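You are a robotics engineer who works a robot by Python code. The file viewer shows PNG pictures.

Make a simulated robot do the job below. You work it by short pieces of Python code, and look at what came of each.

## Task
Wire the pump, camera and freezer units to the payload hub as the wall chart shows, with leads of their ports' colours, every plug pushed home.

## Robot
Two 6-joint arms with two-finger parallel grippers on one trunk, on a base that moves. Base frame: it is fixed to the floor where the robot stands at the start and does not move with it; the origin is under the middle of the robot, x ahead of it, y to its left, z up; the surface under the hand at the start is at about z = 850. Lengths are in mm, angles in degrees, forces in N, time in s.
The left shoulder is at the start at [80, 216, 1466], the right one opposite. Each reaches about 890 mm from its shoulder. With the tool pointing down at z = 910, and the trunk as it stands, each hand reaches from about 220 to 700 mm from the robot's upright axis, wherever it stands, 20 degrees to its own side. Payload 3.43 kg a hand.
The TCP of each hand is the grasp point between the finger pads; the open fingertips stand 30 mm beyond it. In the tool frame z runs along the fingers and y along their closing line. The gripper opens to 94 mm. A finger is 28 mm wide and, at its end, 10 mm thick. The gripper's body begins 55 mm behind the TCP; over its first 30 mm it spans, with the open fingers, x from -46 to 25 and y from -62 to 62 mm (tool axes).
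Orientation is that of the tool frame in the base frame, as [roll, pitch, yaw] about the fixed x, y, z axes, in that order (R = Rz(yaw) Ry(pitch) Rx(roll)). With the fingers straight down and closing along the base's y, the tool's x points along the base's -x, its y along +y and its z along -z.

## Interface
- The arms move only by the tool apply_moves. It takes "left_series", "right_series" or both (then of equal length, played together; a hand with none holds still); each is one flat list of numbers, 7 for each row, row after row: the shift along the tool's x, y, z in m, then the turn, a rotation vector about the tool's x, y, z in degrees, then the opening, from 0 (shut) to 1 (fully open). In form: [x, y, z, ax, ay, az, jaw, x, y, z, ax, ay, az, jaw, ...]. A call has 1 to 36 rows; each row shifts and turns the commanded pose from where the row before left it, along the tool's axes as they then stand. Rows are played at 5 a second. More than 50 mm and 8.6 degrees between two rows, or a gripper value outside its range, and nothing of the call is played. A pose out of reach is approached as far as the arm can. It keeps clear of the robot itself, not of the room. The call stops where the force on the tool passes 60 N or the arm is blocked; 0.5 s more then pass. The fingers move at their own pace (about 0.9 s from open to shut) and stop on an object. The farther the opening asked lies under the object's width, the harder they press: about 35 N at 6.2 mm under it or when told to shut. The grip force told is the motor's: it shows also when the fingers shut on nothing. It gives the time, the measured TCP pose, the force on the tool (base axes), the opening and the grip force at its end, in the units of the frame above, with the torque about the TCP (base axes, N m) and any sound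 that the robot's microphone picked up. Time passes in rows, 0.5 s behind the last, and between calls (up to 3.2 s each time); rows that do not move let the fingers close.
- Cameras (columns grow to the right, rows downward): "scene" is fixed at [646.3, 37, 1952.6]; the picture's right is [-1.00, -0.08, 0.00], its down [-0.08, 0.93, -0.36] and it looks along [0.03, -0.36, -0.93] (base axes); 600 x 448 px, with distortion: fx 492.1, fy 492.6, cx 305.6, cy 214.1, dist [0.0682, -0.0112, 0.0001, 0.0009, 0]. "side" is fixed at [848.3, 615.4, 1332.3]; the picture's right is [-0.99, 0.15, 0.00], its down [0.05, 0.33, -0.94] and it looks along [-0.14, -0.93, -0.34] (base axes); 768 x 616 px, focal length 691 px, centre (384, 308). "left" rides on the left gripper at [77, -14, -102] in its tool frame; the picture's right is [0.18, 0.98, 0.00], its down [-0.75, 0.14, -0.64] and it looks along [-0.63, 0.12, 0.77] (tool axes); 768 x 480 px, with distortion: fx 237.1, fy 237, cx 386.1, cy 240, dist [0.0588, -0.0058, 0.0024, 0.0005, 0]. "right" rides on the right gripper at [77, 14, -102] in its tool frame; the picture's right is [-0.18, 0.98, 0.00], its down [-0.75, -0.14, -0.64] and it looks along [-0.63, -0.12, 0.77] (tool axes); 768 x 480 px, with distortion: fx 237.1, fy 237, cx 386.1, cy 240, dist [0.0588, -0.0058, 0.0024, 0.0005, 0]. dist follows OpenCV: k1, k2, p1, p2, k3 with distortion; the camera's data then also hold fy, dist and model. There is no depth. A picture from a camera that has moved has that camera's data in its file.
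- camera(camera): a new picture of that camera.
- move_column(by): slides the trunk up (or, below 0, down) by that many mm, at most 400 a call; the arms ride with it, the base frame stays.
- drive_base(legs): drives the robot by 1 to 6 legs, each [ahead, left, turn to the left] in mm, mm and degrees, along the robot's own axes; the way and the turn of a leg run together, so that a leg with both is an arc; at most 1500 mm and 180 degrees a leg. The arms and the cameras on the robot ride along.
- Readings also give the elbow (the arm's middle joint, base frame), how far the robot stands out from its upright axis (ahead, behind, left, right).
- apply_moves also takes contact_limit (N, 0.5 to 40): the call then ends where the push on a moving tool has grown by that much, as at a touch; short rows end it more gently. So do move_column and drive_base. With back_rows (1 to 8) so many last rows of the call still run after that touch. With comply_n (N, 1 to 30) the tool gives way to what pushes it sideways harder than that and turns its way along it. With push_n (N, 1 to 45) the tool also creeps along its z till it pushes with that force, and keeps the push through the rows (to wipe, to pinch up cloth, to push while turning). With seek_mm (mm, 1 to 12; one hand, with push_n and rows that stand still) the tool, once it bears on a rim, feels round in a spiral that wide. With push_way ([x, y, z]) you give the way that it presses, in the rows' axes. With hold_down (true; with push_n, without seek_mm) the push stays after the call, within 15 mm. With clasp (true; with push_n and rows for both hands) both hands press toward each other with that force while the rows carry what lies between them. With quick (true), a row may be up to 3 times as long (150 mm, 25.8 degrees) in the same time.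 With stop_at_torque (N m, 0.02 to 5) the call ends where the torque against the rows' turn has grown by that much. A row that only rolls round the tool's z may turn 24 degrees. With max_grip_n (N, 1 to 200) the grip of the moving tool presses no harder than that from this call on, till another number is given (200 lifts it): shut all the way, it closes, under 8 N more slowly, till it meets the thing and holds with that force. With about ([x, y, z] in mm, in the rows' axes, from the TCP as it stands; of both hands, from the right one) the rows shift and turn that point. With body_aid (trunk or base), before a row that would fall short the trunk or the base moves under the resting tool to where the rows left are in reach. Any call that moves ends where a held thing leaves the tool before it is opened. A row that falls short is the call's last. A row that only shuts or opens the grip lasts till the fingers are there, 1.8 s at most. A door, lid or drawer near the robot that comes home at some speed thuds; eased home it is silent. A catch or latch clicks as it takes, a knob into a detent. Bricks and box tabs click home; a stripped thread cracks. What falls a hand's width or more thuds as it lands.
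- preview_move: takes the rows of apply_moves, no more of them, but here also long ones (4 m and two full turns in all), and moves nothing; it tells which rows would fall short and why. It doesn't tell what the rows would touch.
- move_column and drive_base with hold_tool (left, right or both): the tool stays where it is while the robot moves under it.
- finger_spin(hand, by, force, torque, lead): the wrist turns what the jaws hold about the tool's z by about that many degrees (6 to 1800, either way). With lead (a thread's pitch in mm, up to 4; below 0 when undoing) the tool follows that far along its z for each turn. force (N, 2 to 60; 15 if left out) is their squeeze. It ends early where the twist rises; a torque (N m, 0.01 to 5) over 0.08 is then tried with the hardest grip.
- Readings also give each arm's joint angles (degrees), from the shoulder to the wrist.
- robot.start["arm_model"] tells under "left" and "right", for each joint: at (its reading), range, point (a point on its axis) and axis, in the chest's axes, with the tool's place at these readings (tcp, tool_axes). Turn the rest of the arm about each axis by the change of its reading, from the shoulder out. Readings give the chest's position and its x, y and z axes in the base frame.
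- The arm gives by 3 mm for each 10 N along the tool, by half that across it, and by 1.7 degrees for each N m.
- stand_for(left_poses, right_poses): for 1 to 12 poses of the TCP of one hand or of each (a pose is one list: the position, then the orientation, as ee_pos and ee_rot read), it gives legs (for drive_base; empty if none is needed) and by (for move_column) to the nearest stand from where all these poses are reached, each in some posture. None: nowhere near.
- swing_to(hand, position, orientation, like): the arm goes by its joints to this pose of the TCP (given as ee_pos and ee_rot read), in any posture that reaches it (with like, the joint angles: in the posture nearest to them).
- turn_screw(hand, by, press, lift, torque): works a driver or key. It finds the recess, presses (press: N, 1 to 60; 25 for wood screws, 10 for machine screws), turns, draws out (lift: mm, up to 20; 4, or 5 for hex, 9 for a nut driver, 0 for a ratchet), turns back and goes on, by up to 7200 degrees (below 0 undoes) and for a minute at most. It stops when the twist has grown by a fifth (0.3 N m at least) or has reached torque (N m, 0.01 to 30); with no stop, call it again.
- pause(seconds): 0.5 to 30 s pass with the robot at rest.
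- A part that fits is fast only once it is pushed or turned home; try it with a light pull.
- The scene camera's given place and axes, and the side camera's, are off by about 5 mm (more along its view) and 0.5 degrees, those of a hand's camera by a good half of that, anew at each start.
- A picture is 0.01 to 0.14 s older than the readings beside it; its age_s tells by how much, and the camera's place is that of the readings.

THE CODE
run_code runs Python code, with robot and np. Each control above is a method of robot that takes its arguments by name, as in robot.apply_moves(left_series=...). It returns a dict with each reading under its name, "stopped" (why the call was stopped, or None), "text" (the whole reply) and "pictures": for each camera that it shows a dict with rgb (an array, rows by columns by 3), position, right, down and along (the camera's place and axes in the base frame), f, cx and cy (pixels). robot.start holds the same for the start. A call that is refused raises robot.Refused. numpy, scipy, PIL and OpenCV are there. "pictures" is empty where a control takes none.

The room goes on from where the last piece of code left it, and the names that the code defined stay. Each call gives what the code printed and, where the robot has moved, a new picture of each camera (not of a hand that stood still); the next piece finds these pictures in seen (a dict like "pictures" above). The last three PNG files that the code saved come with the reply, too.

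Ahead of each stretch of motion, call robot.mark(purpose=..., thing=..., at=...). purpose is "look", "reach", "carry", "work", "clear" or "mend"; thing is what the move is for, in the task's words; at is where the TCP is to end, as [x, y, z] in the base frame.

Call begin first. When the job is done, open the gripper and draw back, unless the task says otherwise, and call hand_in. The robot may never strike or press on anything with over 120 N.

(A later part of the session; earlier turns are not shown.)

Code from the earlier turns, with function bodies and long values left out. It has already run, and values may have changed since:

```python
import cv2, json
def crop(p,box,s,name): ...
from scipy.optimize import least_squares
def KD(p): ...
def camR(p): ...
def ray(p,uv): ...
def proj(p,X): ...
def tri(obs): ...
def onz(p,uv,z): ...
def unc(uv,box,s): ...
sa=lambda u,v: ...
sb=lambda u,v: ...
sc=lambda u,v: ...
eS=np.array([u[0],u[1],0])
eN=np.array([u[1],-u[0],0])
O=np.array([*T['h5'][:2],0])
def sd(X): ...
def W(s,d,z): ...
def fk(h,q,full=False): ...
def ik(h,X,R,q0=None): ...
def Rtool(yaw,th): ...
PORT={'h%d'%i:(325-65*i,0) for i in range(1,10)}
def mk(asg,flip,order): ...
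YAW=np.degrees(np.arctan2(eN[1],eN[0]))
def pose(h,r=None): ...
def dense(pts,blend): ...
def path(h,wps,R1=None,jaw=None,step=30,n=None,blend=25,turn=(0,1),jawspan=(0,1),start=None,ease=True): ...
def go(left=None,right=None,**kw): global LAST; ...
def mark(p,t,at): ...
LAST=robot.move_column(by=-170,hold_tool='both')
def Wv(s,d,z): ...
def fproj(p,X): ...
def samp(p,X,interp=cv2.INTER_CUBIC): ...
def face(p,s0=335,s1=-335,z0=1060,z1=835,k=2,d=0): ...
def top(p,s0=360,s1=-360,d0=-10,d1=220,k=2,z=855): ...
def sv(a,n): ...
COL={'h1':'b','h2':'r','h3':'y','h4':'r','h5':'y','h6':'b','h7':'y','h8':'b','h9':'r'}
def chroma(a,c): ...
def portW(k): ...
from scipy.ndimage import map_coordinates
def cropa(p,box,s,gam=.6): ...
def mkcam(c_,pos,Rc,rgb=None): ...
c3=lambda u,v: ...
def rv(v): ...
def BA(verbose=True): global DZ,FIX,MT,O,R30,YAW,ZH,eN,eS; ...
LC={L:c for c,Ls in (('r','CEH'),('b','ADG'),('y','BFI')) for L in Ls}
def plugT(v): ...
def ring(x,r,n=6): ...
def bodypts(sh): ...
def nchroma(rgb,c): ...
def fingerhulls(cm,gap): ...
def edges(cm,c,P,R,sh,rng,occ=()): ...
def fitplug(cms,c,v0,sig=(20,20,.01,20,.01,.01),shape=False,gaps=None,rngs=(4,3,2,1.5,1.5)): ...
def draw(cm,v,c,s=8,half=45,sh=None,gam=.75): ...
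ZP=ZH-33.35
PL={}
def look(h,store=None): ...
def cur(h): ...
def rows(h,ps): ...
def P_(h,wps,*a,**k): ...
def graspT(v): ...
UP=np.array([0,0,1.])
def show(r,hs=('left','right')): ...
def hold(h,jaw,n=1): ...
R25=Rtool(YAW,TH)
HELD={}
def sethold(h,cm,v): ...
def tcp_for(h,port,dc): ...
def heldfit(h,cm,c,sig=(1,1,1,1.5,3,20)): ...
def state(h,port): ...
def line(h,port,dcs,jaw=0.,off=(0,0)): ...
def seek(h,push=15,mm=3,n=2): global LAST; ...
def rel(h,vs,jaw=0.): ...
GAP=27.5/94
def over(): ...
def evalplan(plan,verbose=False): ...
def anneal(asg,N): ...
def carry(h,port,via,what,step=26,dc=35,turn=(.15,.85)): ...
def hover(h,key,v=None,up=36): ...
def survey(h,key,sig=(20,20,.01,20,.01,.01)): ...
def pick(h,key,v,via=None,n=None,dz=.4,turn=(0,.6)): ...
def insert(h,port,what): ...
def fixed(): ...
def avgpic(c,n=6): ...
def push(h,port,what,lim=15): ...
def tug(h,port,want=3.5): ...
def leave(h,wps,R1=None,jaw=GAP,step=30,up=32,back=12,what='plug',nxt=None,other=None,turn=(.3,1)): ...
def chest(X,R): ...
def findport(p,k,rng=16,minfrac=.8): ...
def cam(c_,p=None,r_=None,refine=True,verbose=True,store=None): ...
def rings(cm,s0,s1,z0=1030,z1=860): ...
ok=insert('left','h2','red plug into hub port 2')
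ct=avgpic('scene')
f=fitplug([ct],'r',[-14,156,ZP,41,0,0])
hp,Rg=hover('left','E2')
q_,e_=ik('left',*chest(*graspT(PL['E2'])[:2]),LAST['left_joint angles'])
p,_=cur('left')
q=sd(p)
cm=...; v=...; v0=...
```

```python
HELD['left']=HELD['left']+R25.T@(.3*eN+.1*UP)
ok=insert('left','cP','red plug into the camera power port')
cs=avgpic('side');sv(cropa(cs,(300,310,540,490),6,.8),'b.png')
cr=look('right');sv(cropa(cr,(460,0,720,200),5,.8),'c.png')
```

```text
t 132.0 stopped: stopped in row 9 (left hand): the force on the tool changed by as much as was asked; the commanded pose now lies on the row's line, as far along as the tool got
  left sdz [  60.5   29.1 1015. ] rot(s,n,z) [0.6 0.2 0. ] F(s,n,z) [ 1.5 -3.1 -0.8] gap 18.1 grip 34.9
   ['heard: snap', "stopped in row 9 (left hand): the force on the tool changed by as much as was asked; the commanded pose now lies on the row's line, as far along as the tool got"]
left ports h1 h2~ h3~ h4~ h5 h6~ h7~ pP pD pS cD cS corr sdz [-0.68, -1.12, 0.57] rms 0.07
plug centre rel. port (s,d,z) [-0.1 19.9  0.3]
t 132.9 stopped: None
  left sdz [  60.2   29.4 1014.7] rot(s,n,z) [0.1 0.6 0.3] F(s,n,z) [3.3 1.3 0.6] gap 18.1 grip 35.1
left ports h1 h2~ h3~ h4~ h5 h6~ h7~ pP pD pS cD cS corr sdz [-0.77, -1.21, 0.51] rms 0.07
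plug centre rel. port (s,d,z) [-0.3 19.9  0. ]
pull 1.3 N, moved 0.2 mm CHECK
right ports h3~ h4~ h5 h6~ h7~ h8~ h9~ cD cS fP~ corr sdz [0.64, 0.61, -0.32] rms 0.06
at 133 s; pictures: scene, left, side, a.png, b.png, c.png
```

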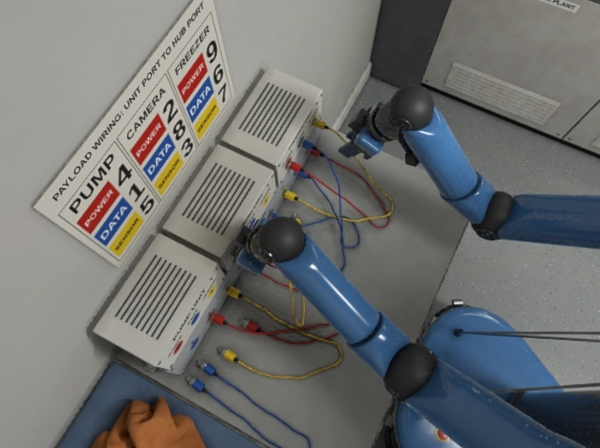

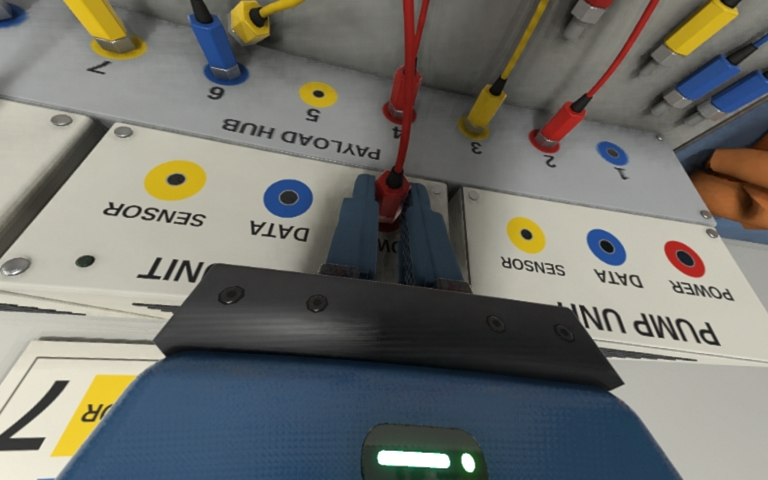

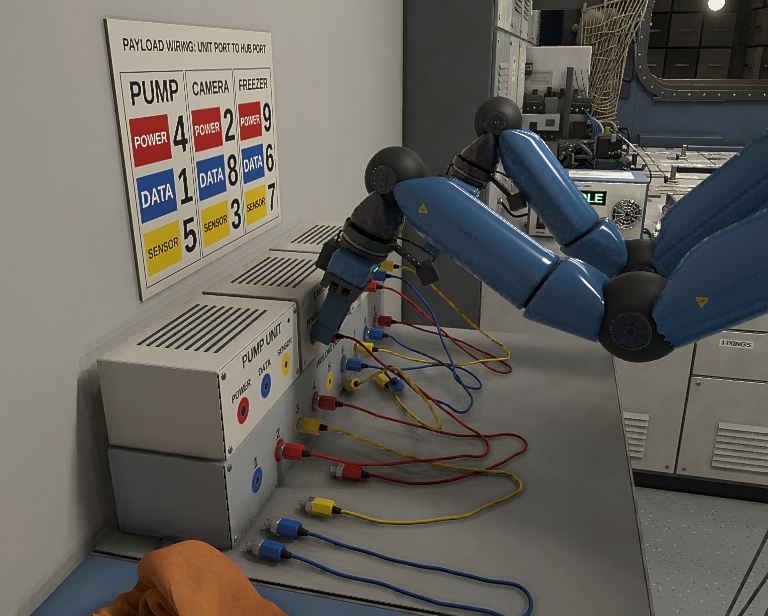

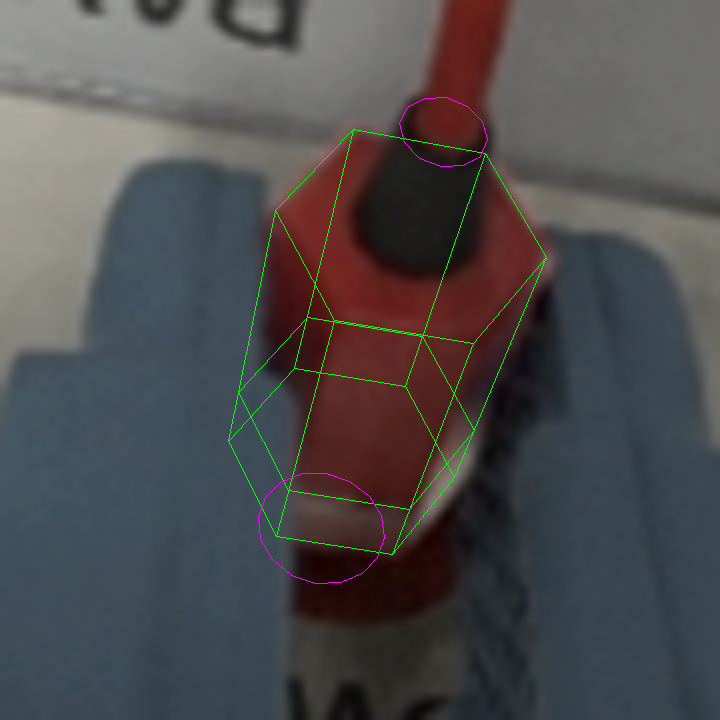

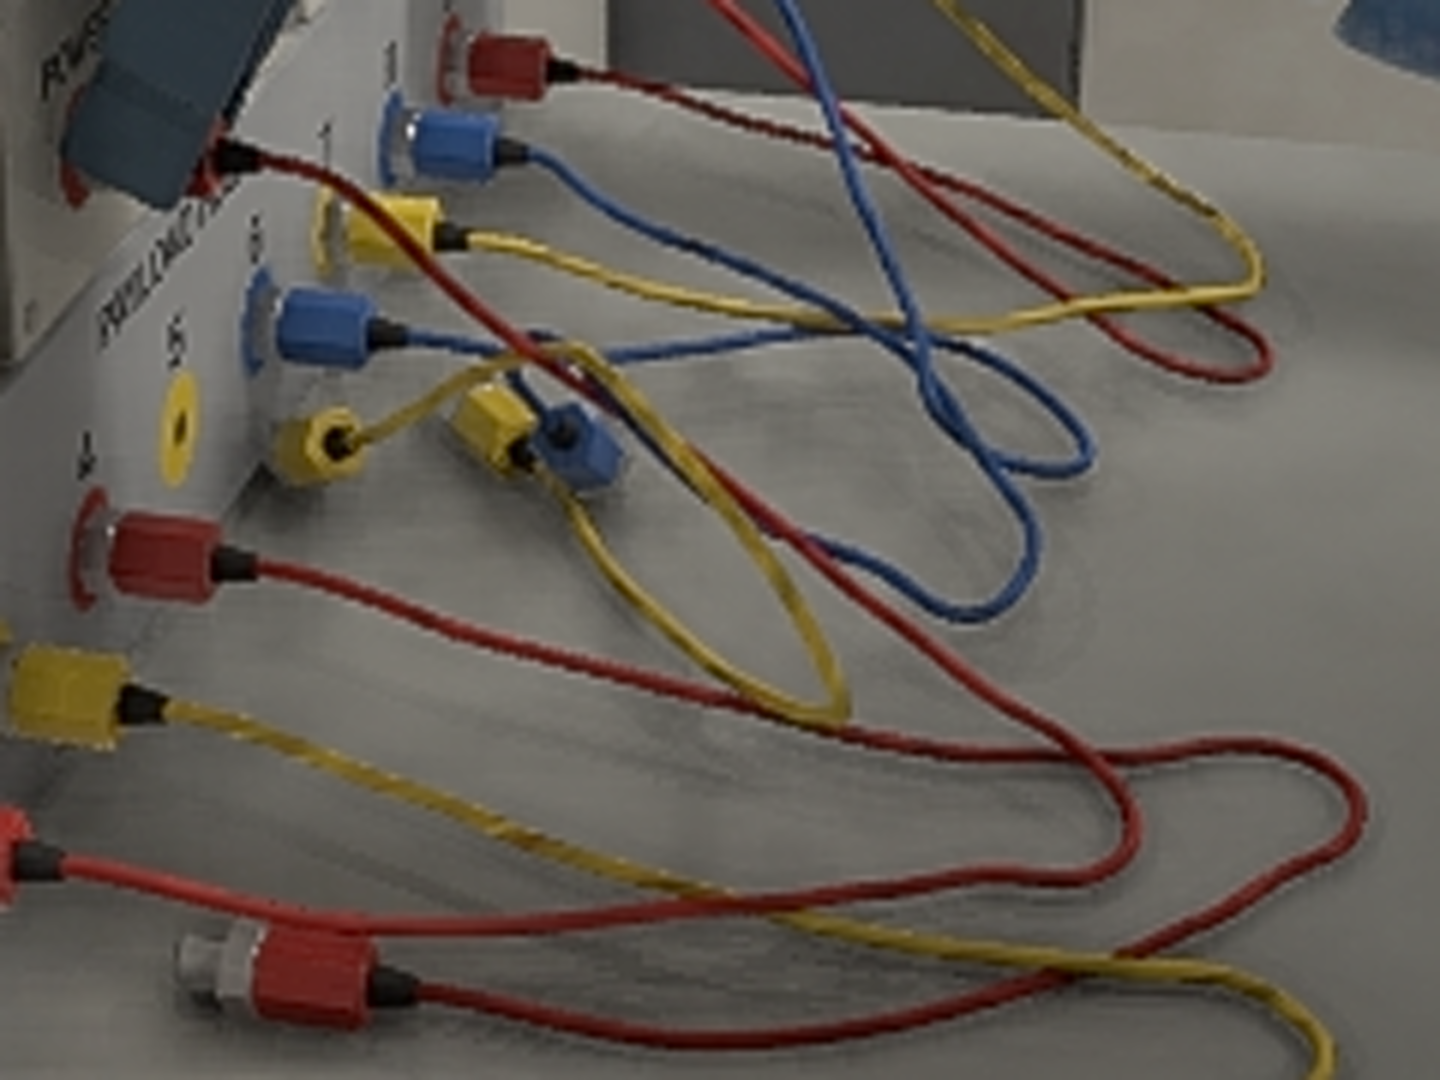

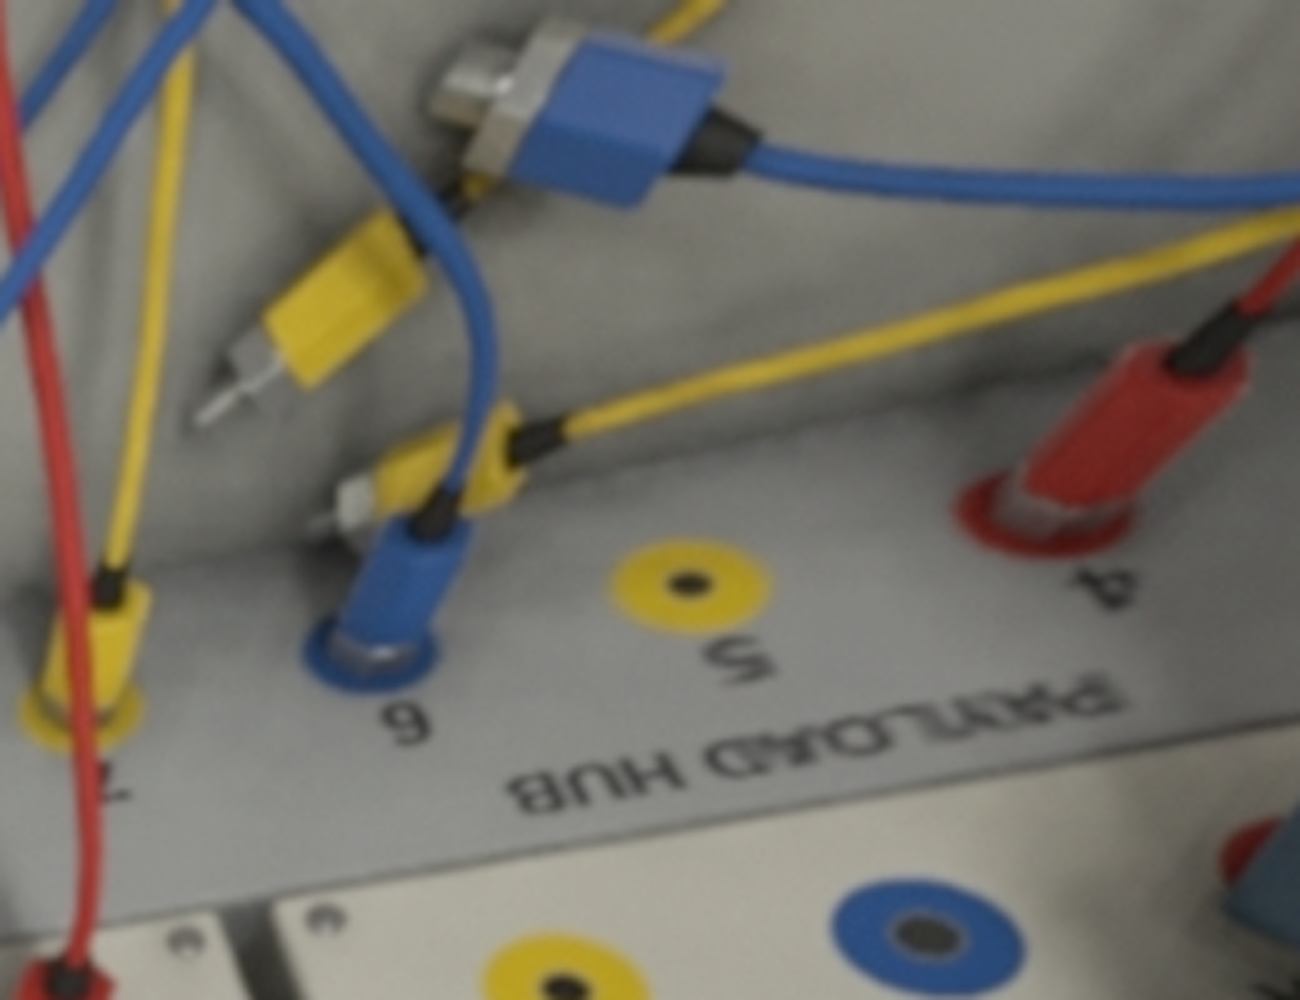

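```python
ok=tug('left','cP',want=4.)
cl=look('left');cs=avgpic('side');cr=look('right');ct=avgpic('scene')
S6=lambda u,v:unc((u,v),(300,310),6);R5=lambda u,v:unc((u,v),(460,0),5)
G={}
for k,(a,b),(a2,b2) in (('F1',((315,447),(450,467)),((345,440),(565,430))),('F2',((495,425),(345,298)),((530,460),(468,197))),('G1',((582,447),(610,115)),((555,422),(755,157)))):
    X,e=tri([(cs,S6(*a)),(cr,R5(*b))]);Y,e2=tri([(cs,S6(*a2)),(cr,R5(*b2))]);u=sd(X)-sd(Y);u/=np.linalg.norm(u)
    v0=[*sd(X),np.degrees(np.arctan2(u[0],-u[1])),np.degrees(np.arcsin(u[2])),0];print(k,np.round(v0,1),np.round(e+e2,1))
    best=None
    for roll in (0,20,40):
        f=fitplug([cs,cr]+([cl] if k=='F1' else []),LC[k[0]],v0[:5]+[roll],sig=(4,4,4,12,12,25),rngs=(3,2,1.5,1.5))
        if best is None or f[1]<best[1]: best=f
    print('   fit',best[0][:6],best[1:]);G[k]=best[0][:6]
sv(np.vstack([np.hstack([draw(c_,G[k],LC[k[0]],half=h_,s=s_) for k in G]) for c_,h_,s_ in ((cs,24,10),(cr,48,5))]),'a.png')
sv(cropa(cl,(180,0,440,130),5,.8),'b.png')
```

```text
t 133.8 stopped: None
  left sdz [  60.3   29.6 1014.5] rot(s,n,z) [-0.4  0.4  0.1] F(s,n,z) [1.2 5.7 0.5] gap 18.1 grip 35.1
left ports h1 h2~ h3~ h4~ h5 h6~ h7~ pP pD pS cD cS corr sdz [-0.64, -1.05, 0.51] rms 0.08
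plug centre rel. port (s,d,z) [-0.1 20.  -0.1]
pull 5.7 N, moved 0.3 mm HOLDS
left ports h1 h2~ h3~ h4~ h5 h6~ h7~ pP pD pS cD cS corr sdz [-0.64, -1.05, 0.51] rms 0.08
right ports h3~ h4~ h5 h6~ h7~ h8~ h9~ cD cS fP~ corr sdz [0.16, -0.73, 0.07] rms 0.05
F1 [-49.2  20.4 862.8 -49.2 -29.5   0. ] [1.  1.  0.5 0.5]
   fit [-49.2  21.4 863.8 -49.9 -25.5   1.2] (0.5364636029014146, 121)
F2 [-83.7  59.4 857.2 -51.6   1.2   0. ] [1.1 1.1 0.7 0.7]
   fit [-83.4  60.3 856.7 -45.8  -5.   -9.7] (0.4328303616444422, 91)
G1 [ -55.9   87.9  868.4 -100.   -40.2    0. ] [0.4 0.4 0.6 0.6]
   fit [-54.6  86.7 869.5 -98.  -40.7  44.1] (0.40518816376484856, 100)
at 134 s; pictures: scene, side, a.png, b.png
```

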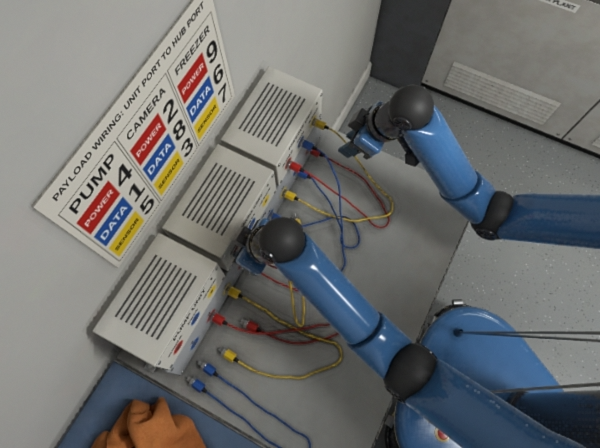

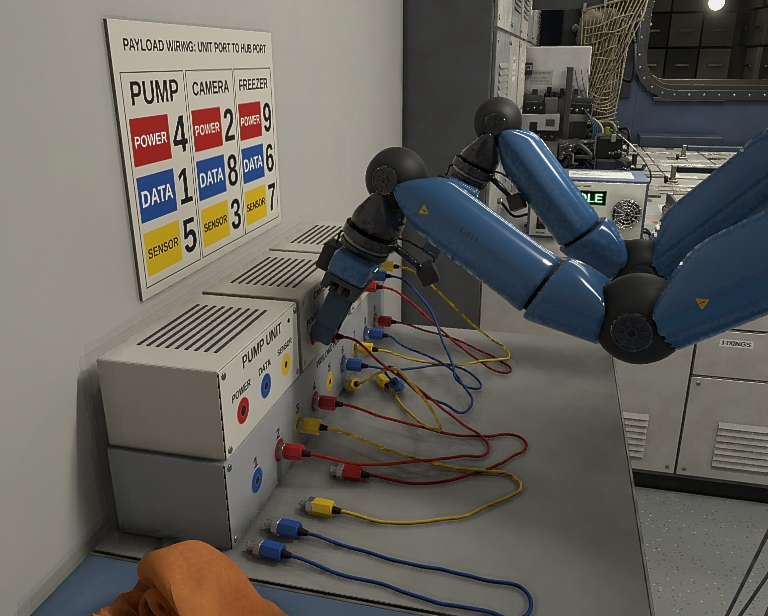

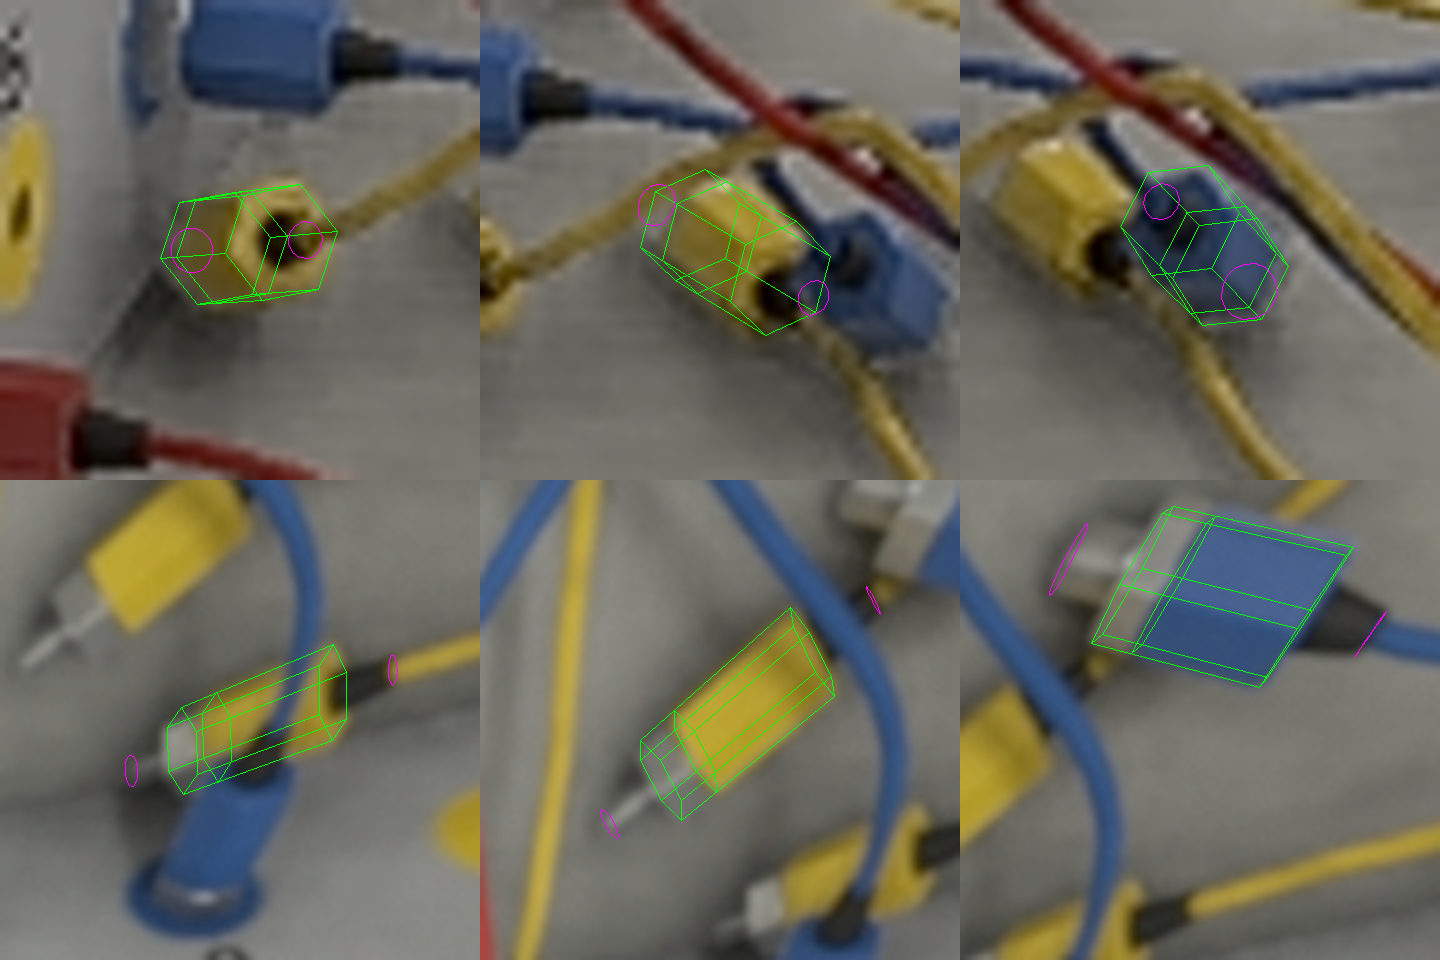

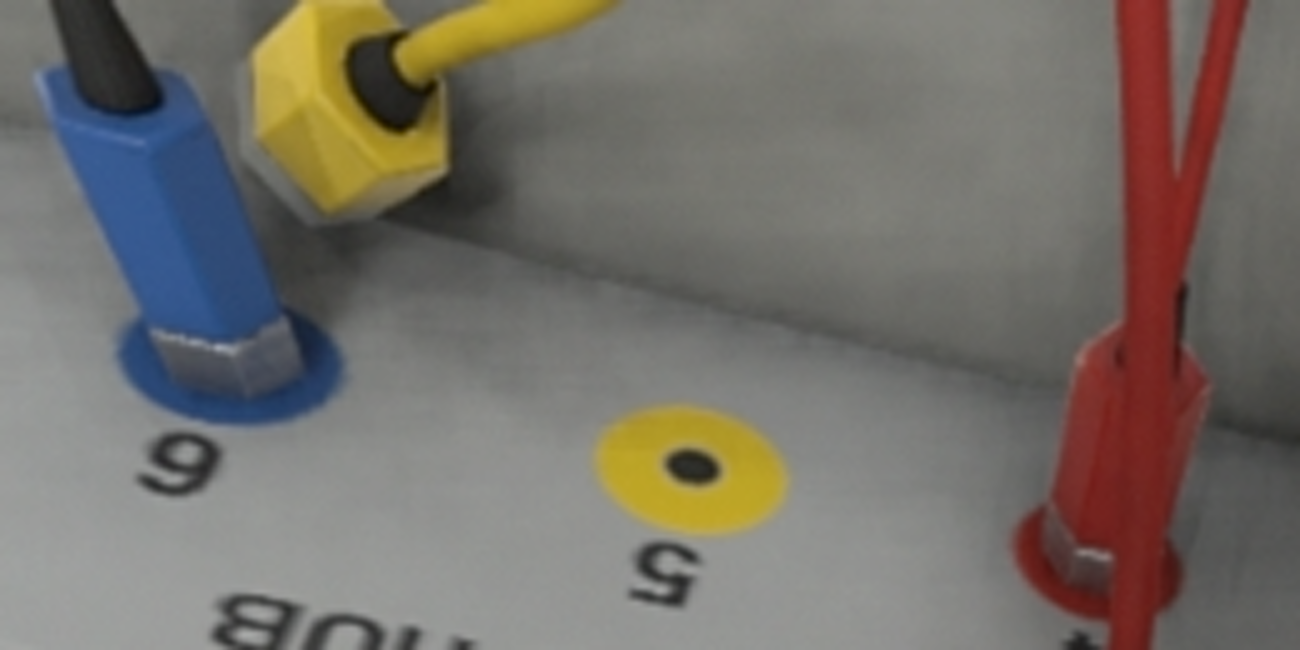

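```python
sv(cropa(cr,(560,0,768,130),7,.8),'a.png')
sv(cropa(cs,(340,345,460,440),12,.7),'b.png')
def trace(cA,ptsA,cB,ptsB):
    B=np.array(ptsB,float);t=np.linspace(0,len(B)-1,200);Bd=np.c_[np.interp(t,np.arange(len(B)),B[:,0]),np.interp(t,np.arange(len(B)),B[:,1])];out=[]
    for a in ptsA:
        r_=[tri([(cA,a),(cB,b)]) for b in Bd];i=int(np.argmin([x[1][0] for x in r_]));out.append(sd(r_[i][0]));print(out[-1],'miss %.1f'%r_[i][1][0],'at',i)
    return np.array(out)
print('F1 strand');F1c=trace(cr,[R5(*a) for a in [(565,430),(700,388),(850,345),(1000,298),(1150,255),(1290,220)]],cs,[S6(*a) for a in [(345,440),(380,428),(440,390),(490,362),(530,348),(570,345),(600,365)]])
def onS(cm,uv,s):
    o,v=ray(cm,uv);return sd(o+v*((s-(o-O)@eS)/(v@eS)))
print('red unit strand',[onS(cs,S6(*a),61) for a in [(270,160),(350,200),(450,285),(560,365),(700,460),(850,570)]])
```

```text
F1 strand
[-36.5  33.4 873.7] miss 0.0 at 7
[-22.6  44.3 884. ] miss 0.0 at 32
[-10.8  55.8 896.2] miss 0.0 at 50
[ -1.8  66.7 907.1] miss 0.0 at 69
[  7.4  74.7 915.5] miss 0.0 at 84
[ 16.2  80.3 922.1] miss 0.0 at 93
red unit strand [array([ 61. ,  44.2, 988.6]), array([ 61. ,  62.4, 980.9]), array([ 61. ,  85. , 962.8]), array([ 61. , 109.9, 946.2]), array([ 61. , 141.6, 926.8]), array([ 61. , 175.5, 903.9])]
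at 134 s; pictures: a.png, b.png
```

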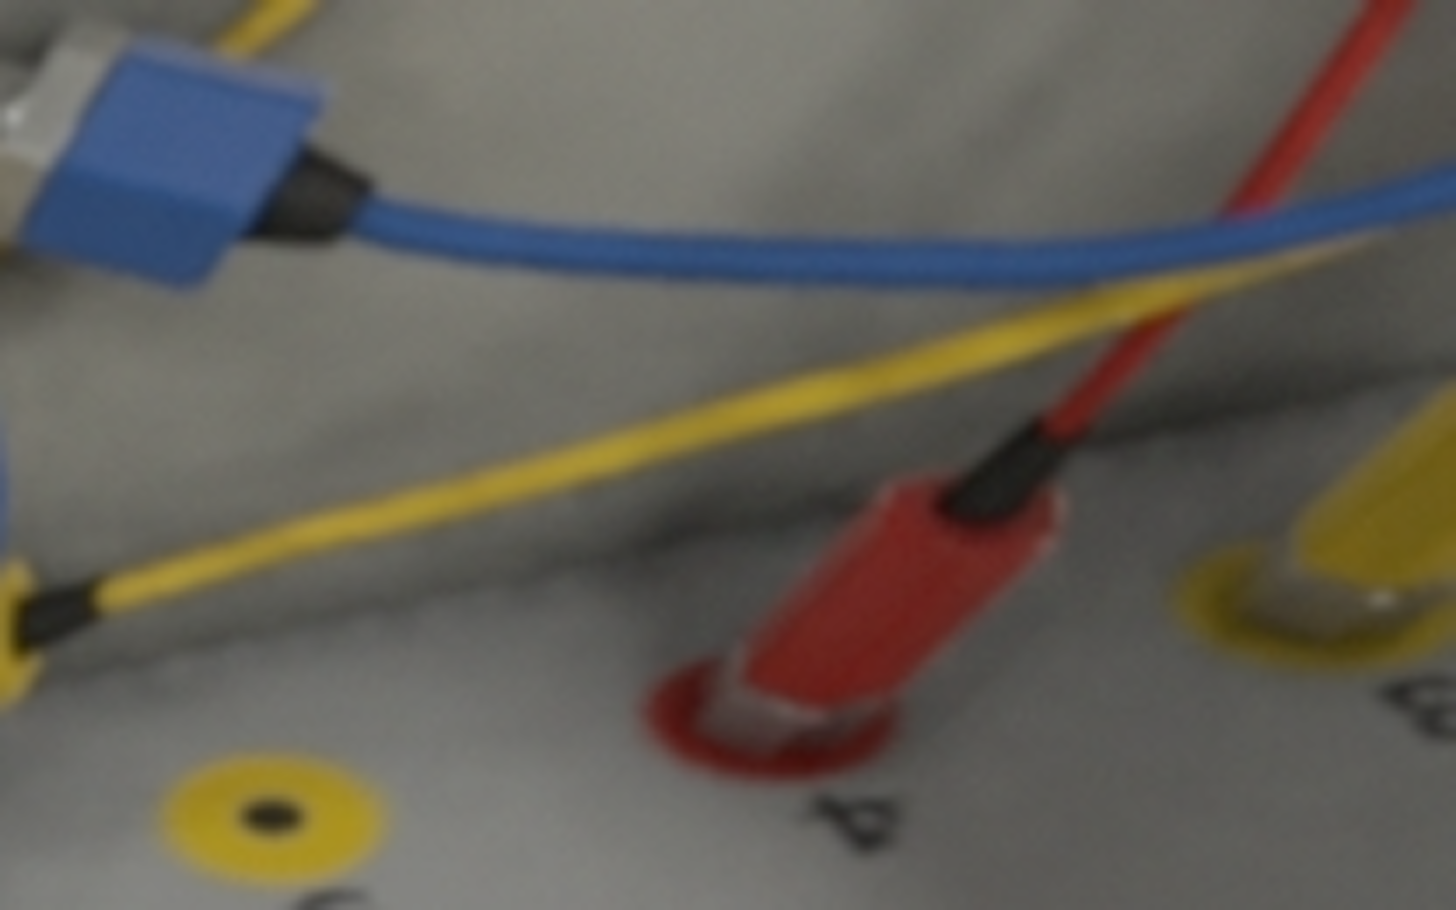

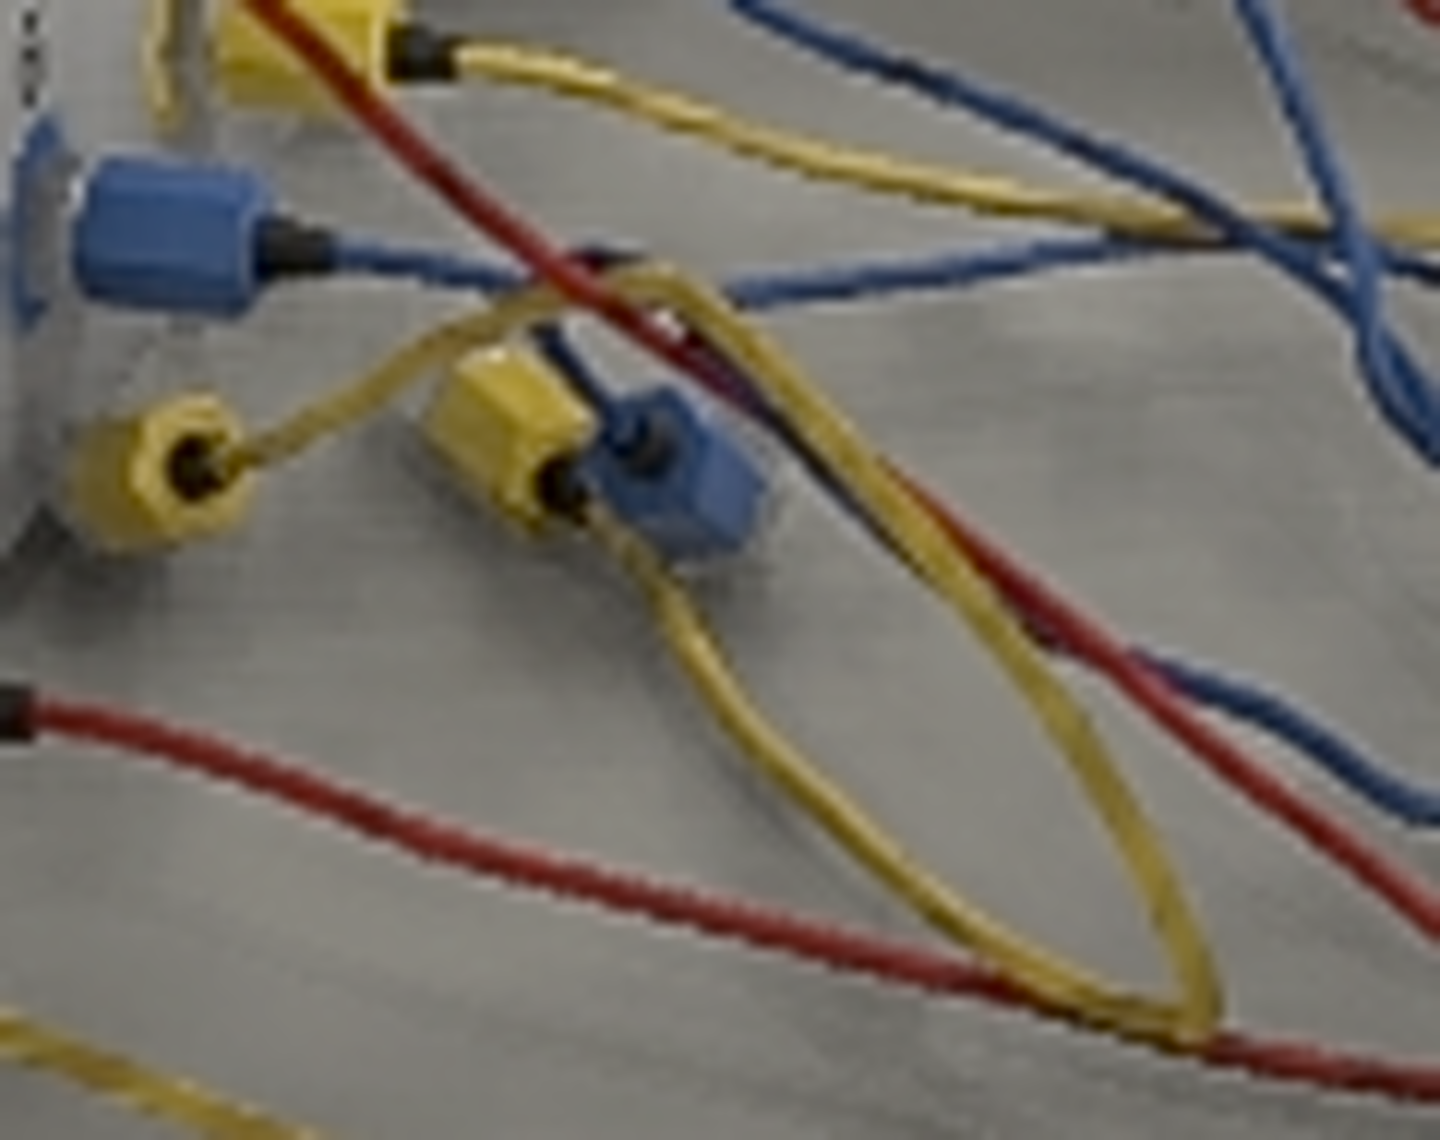

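```python
def prev(h,ps): print(robot.preview_move(**{h+'_series':rows(h,ps)})['text'])
Rp=Rtool(YAW-42,20);tipm=W(-24,43,883);pin=tipm-29.75*Rp[:,2];print(sd(pin))
hp=pin+42*UP-8*Rp[:,2]
p,R=cur('left')
mark('clear','red plug in the camera power port',p+32*UP-12*eN)
go(left=[(p+1.5*eN,R,GAP)])
p,R=cur('left')
ps=P_('left',[p+36*UP-16*eN,W(-5,75,1035),hp],Rp,22/94,step=26,turn=(.2,.85),jawspan=(.3,1));prev('left',ps)
mark('mend','yellow lead wedged at the foot of the hub',hp)
go(left=ps)
cl=look('left');cs=avgpic('side')
a=cl['rgb'].copy()
a=cropa(cl,(260,60,520,300),5,.7).copy()
def px(cm,X,box,s): return tuple(int(round(x)) for x in (fproj(cm,X)-box[:2]+.5)*s-.5)
for q in F1c: cv2.circle(a,px(cl,W(*q),np.array([260,60]),5),4,(0,255,0),1)
sv(a,'a.png');sv(over(),'b.png');sv(cropa(cs,(300,310,540,490),6,.8),'c.png')
```

```text
[-17.2  50.6 911. ]
t 134.7 stopped: None
  left sdz [  58.6   28.  1015.1] rot(s,n,z) [0.2 0.3 0.2] F(s,n,z) [-0.7  0.1  0. ] gap 27.0 grip 0.1
every row is in reach
t 138.0 stopped: None
  left sdz [-15.   52.6 960.4] rot(s,n,z) [  4.8   1.8 -42.3] F(s,n,z) [ 0.   0.  -0.6] gap 21.8 grip 0.0
left ports h3~ h4~ h5 h6~ h7~ h9~ cP~ corr sdz [1.48, -0.21, 0.81] rms 0.08
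at 138 s; pictures: scene, left, side, a.png, b.png, c.png
```

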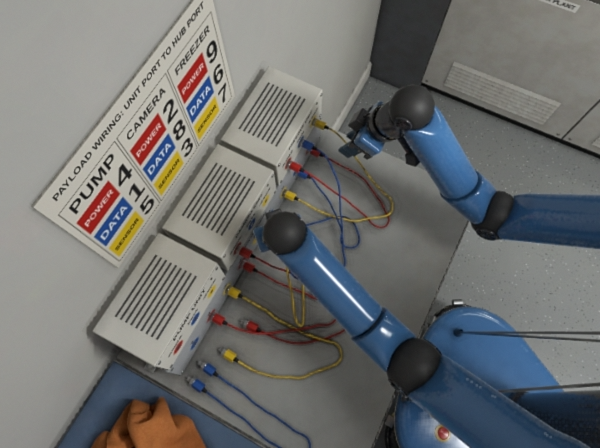

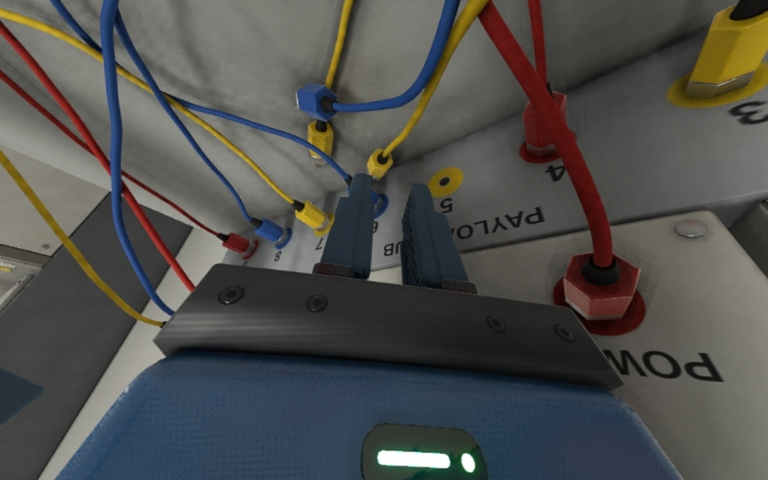

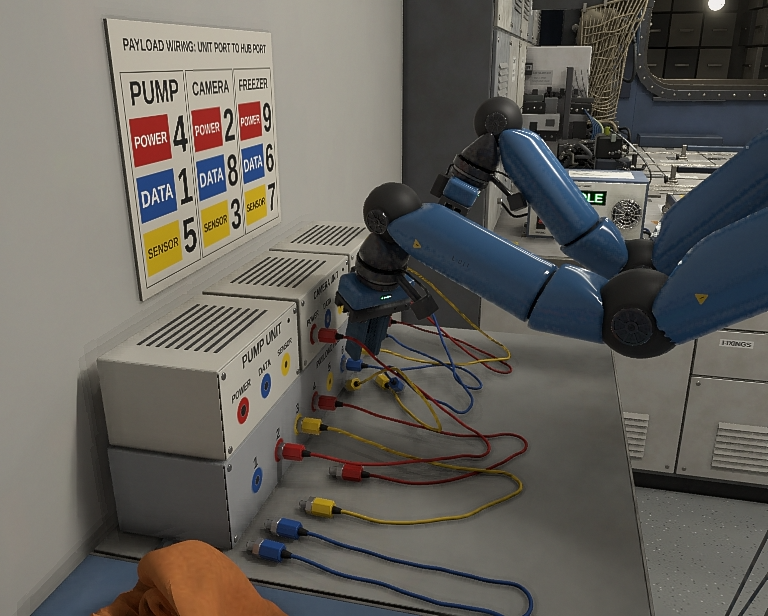

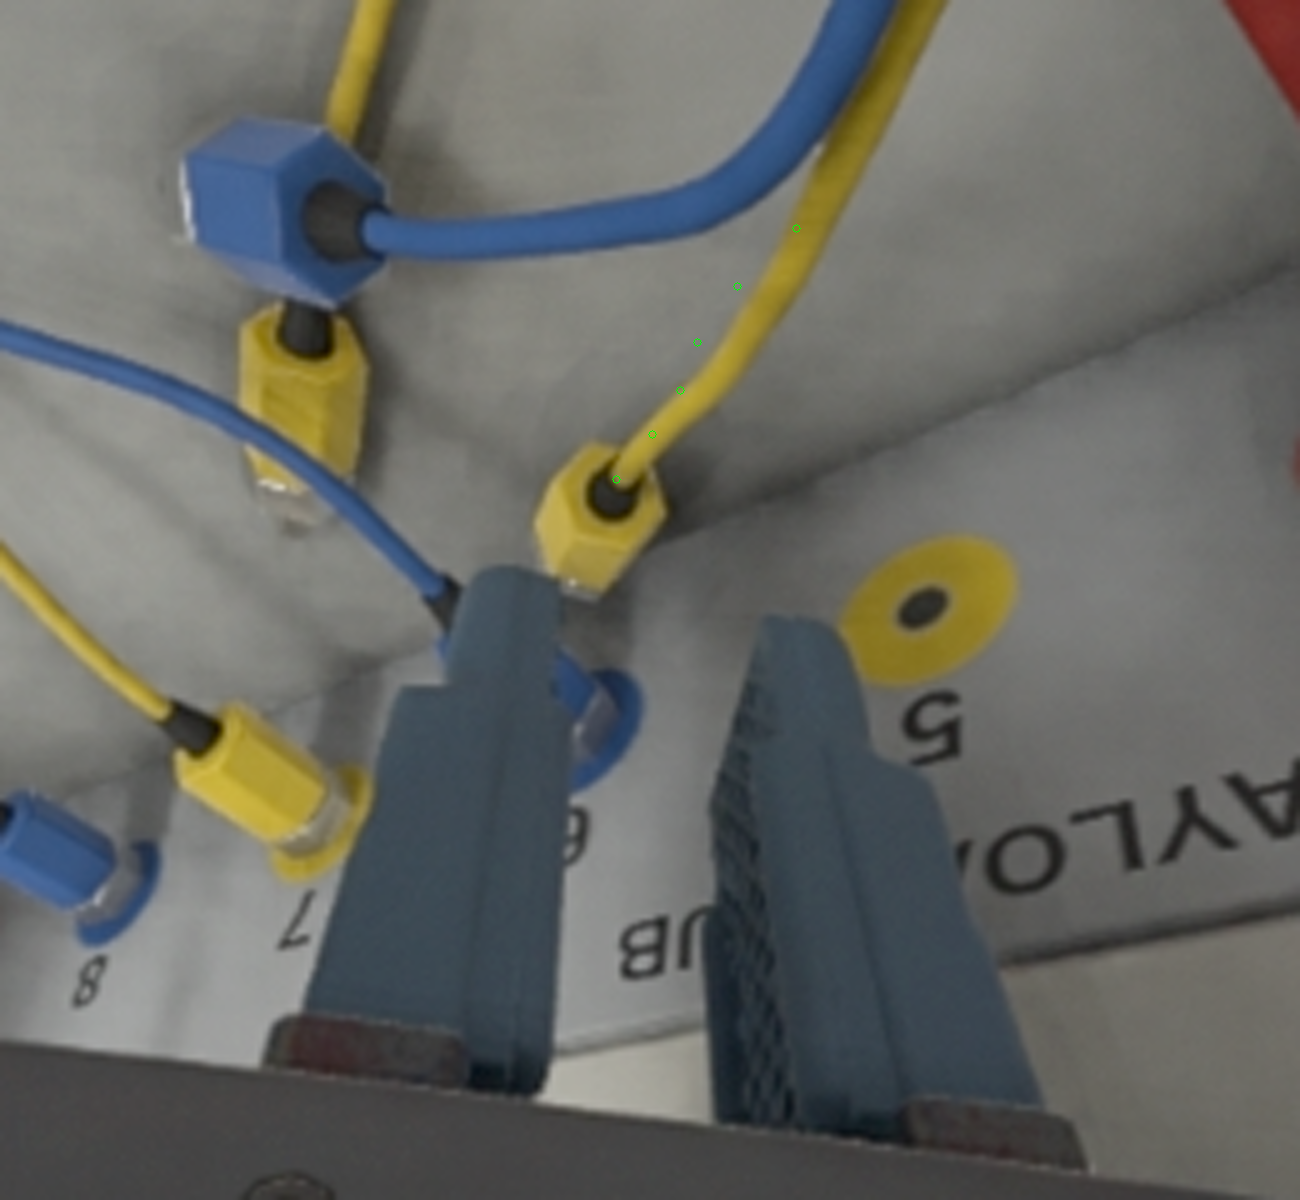

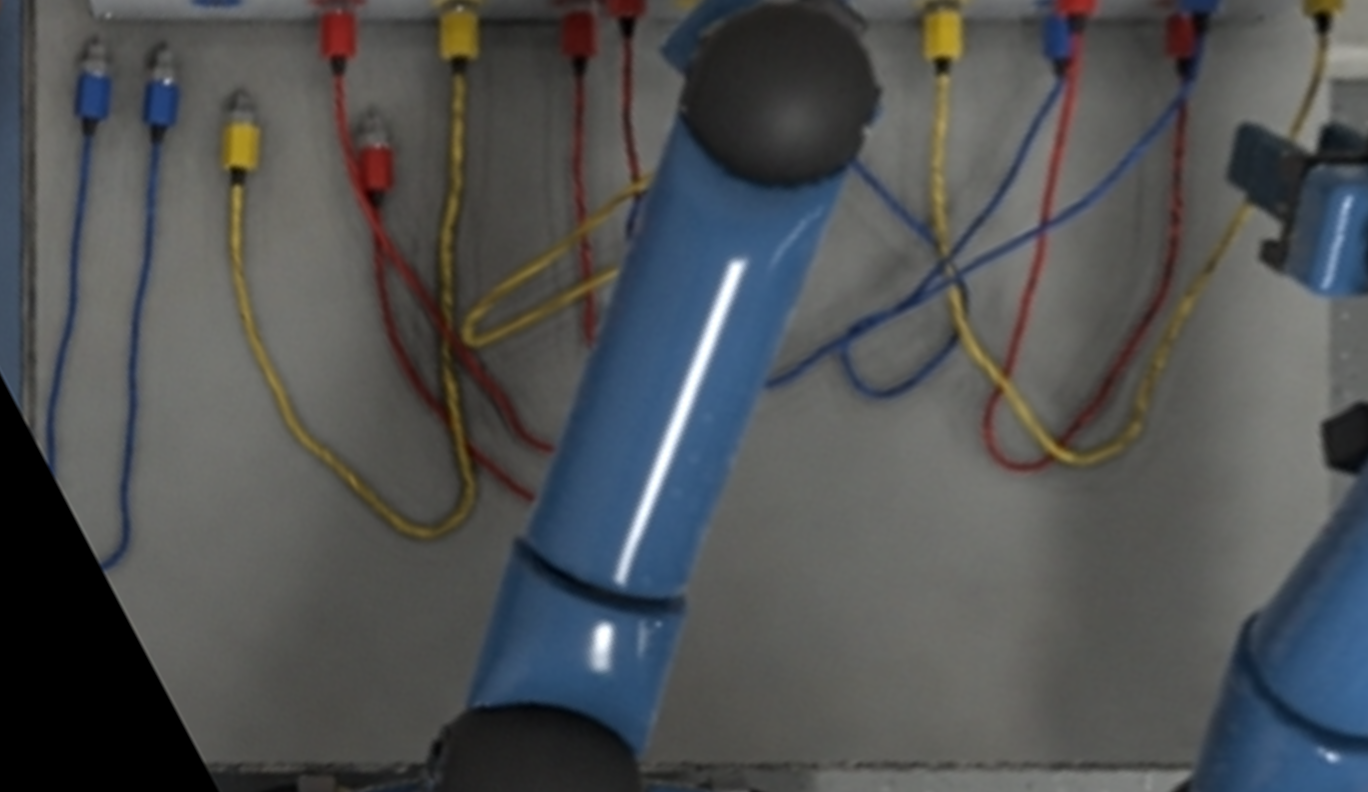

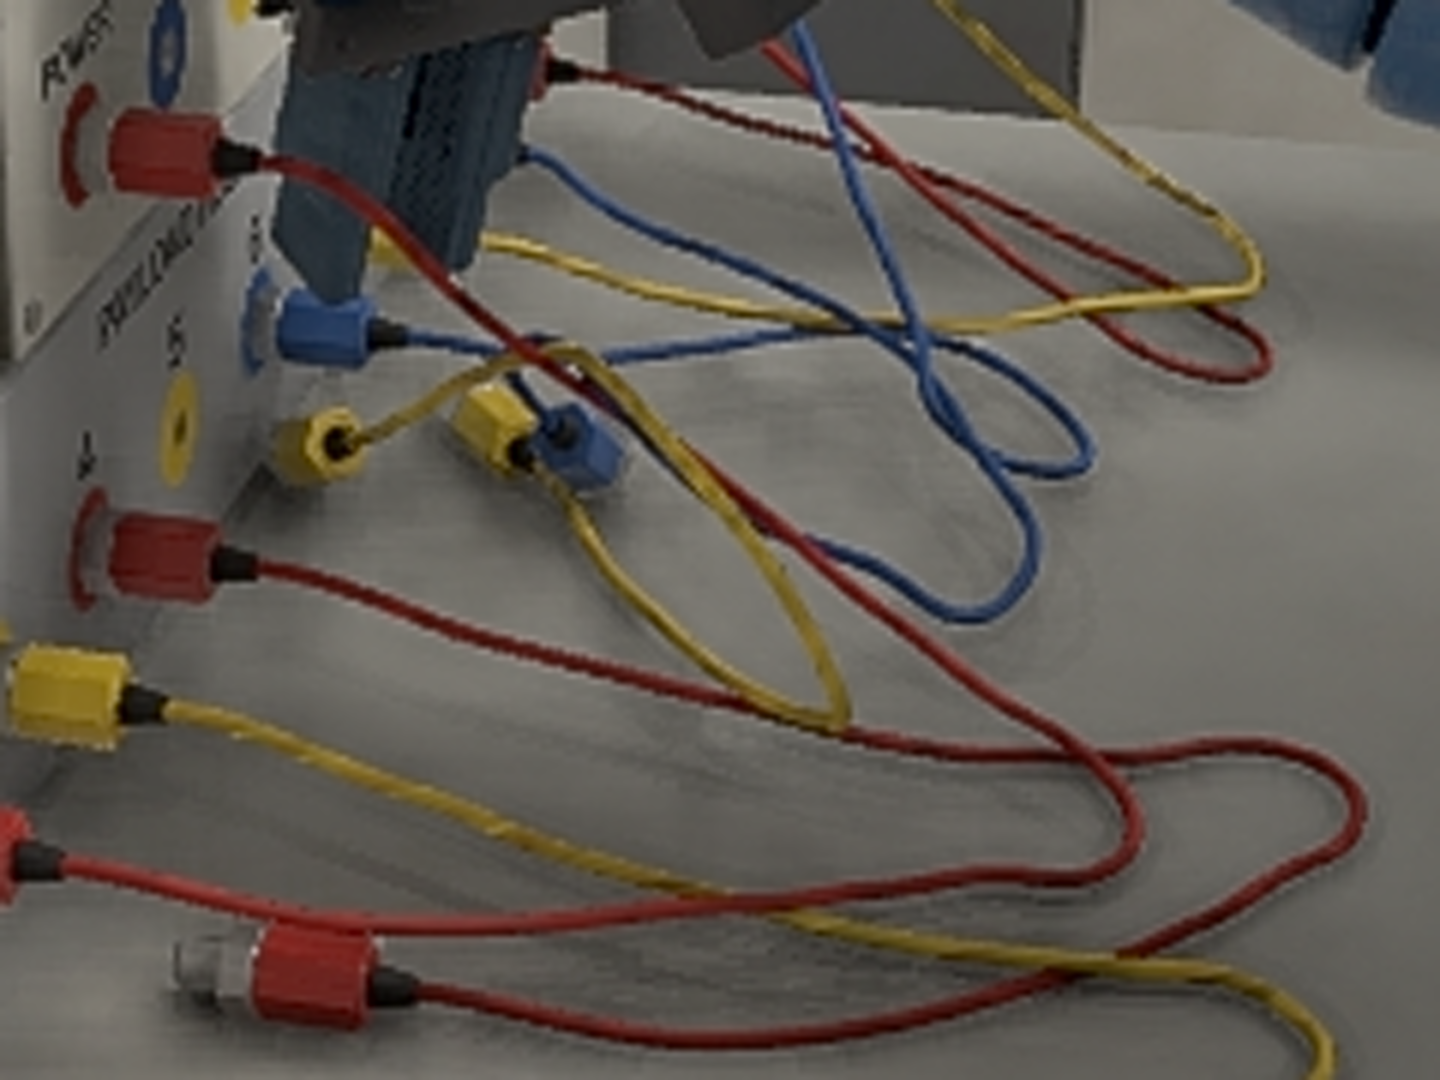

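```python
L5=lambda u,v:unc((u,v),(260,60),5)
F1c=trace(cr,[R5(*a) for a in [(565,430),(700,388),(850,345),(1000,298),(1150,255)]],cl,[L5(*a) for a in [(615,495),(628,468),(670,425),(715,385),(750,330),(790,265),(830,190),(880,90),(925,0)]])
print('G1 strand');G1c=trace(cr,[R5(*a) for a in [(760,158),(900,178),(1050,188),(1200,190)]],cl,[L5(*a) for a in [(365,232),(440,238),(560,228),(690,208),(750,175),(800,120),(865,0)]])
```

```text
[-35.8  32.5 872.7] miss 0.0 at 17
[-21.3  43.1 882.6] miss 0.0 at 47
[ -6.9  52.6 892.2] miss 0.0 at 79
[  3.2  62.9 902.3] miss 0.0 at 103
[ 11.6  71.9 911.9] miss 0.0 at 124
G1 strand
[  6.2  49.1 829. ] miss 0.0 at 179
[-20.6  81.6 893.7] miss 0.0 at 47
[ -5.3  81.3 904.2] miss 0.0 at 76
[  6.8  83.  914.9] miss 0.0 at 99
at 138 s; pictures: none, as the robot has not moved
```

```python
tipm=W(-23.5,41.7,879.5);pin=tipm-29.75*Rp[:,2]
mark('mend','yellow lead wedged at the foot of the hub',pin)
go(left=P_('left',[pin-10*Rp[:,2],pin],Rp,22/94,n=4),contact_limit=6)
if not LAST['stopped']:
    cl=look('left');sv(cropa(cl,(300,100,500,290),5,.7),'a.png')
    go(left=hold('left',0.))
    cl=look('left');sv(cropa(cl,(300,100,500,290),5,.7),'b.png');sv(cropa(avgpic('side'),(300,310,540,490),6,.8),'c.png')
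```

```text
t 140.6 stopped: None
  left sdz [-15.9  49.5 907.3] rot(s,n,z) [  5.    1.8 -42.3] F(s,n,z) [-0.5 -0.4  0.9] gap 21.8 grip 0.0
left ports h5~ h6~ corr sdz [-0.23, -0.29, 0.51] rms 0.03
t 141.3 stopped: None
  left sdz [-16.8  49.1 907.8] rot(s,n,z) [  4.7   2.  -41.9] F(s,n,z) [ 0.4 -0.1  0.5] gap 2.9 grip 34.9
left ports h4~ h5~ corr sdz [1.23, 0.45, 0.25] rms 0.05
at 141 s; pictures: scene, left, side, a.png, b.png, c.png
```

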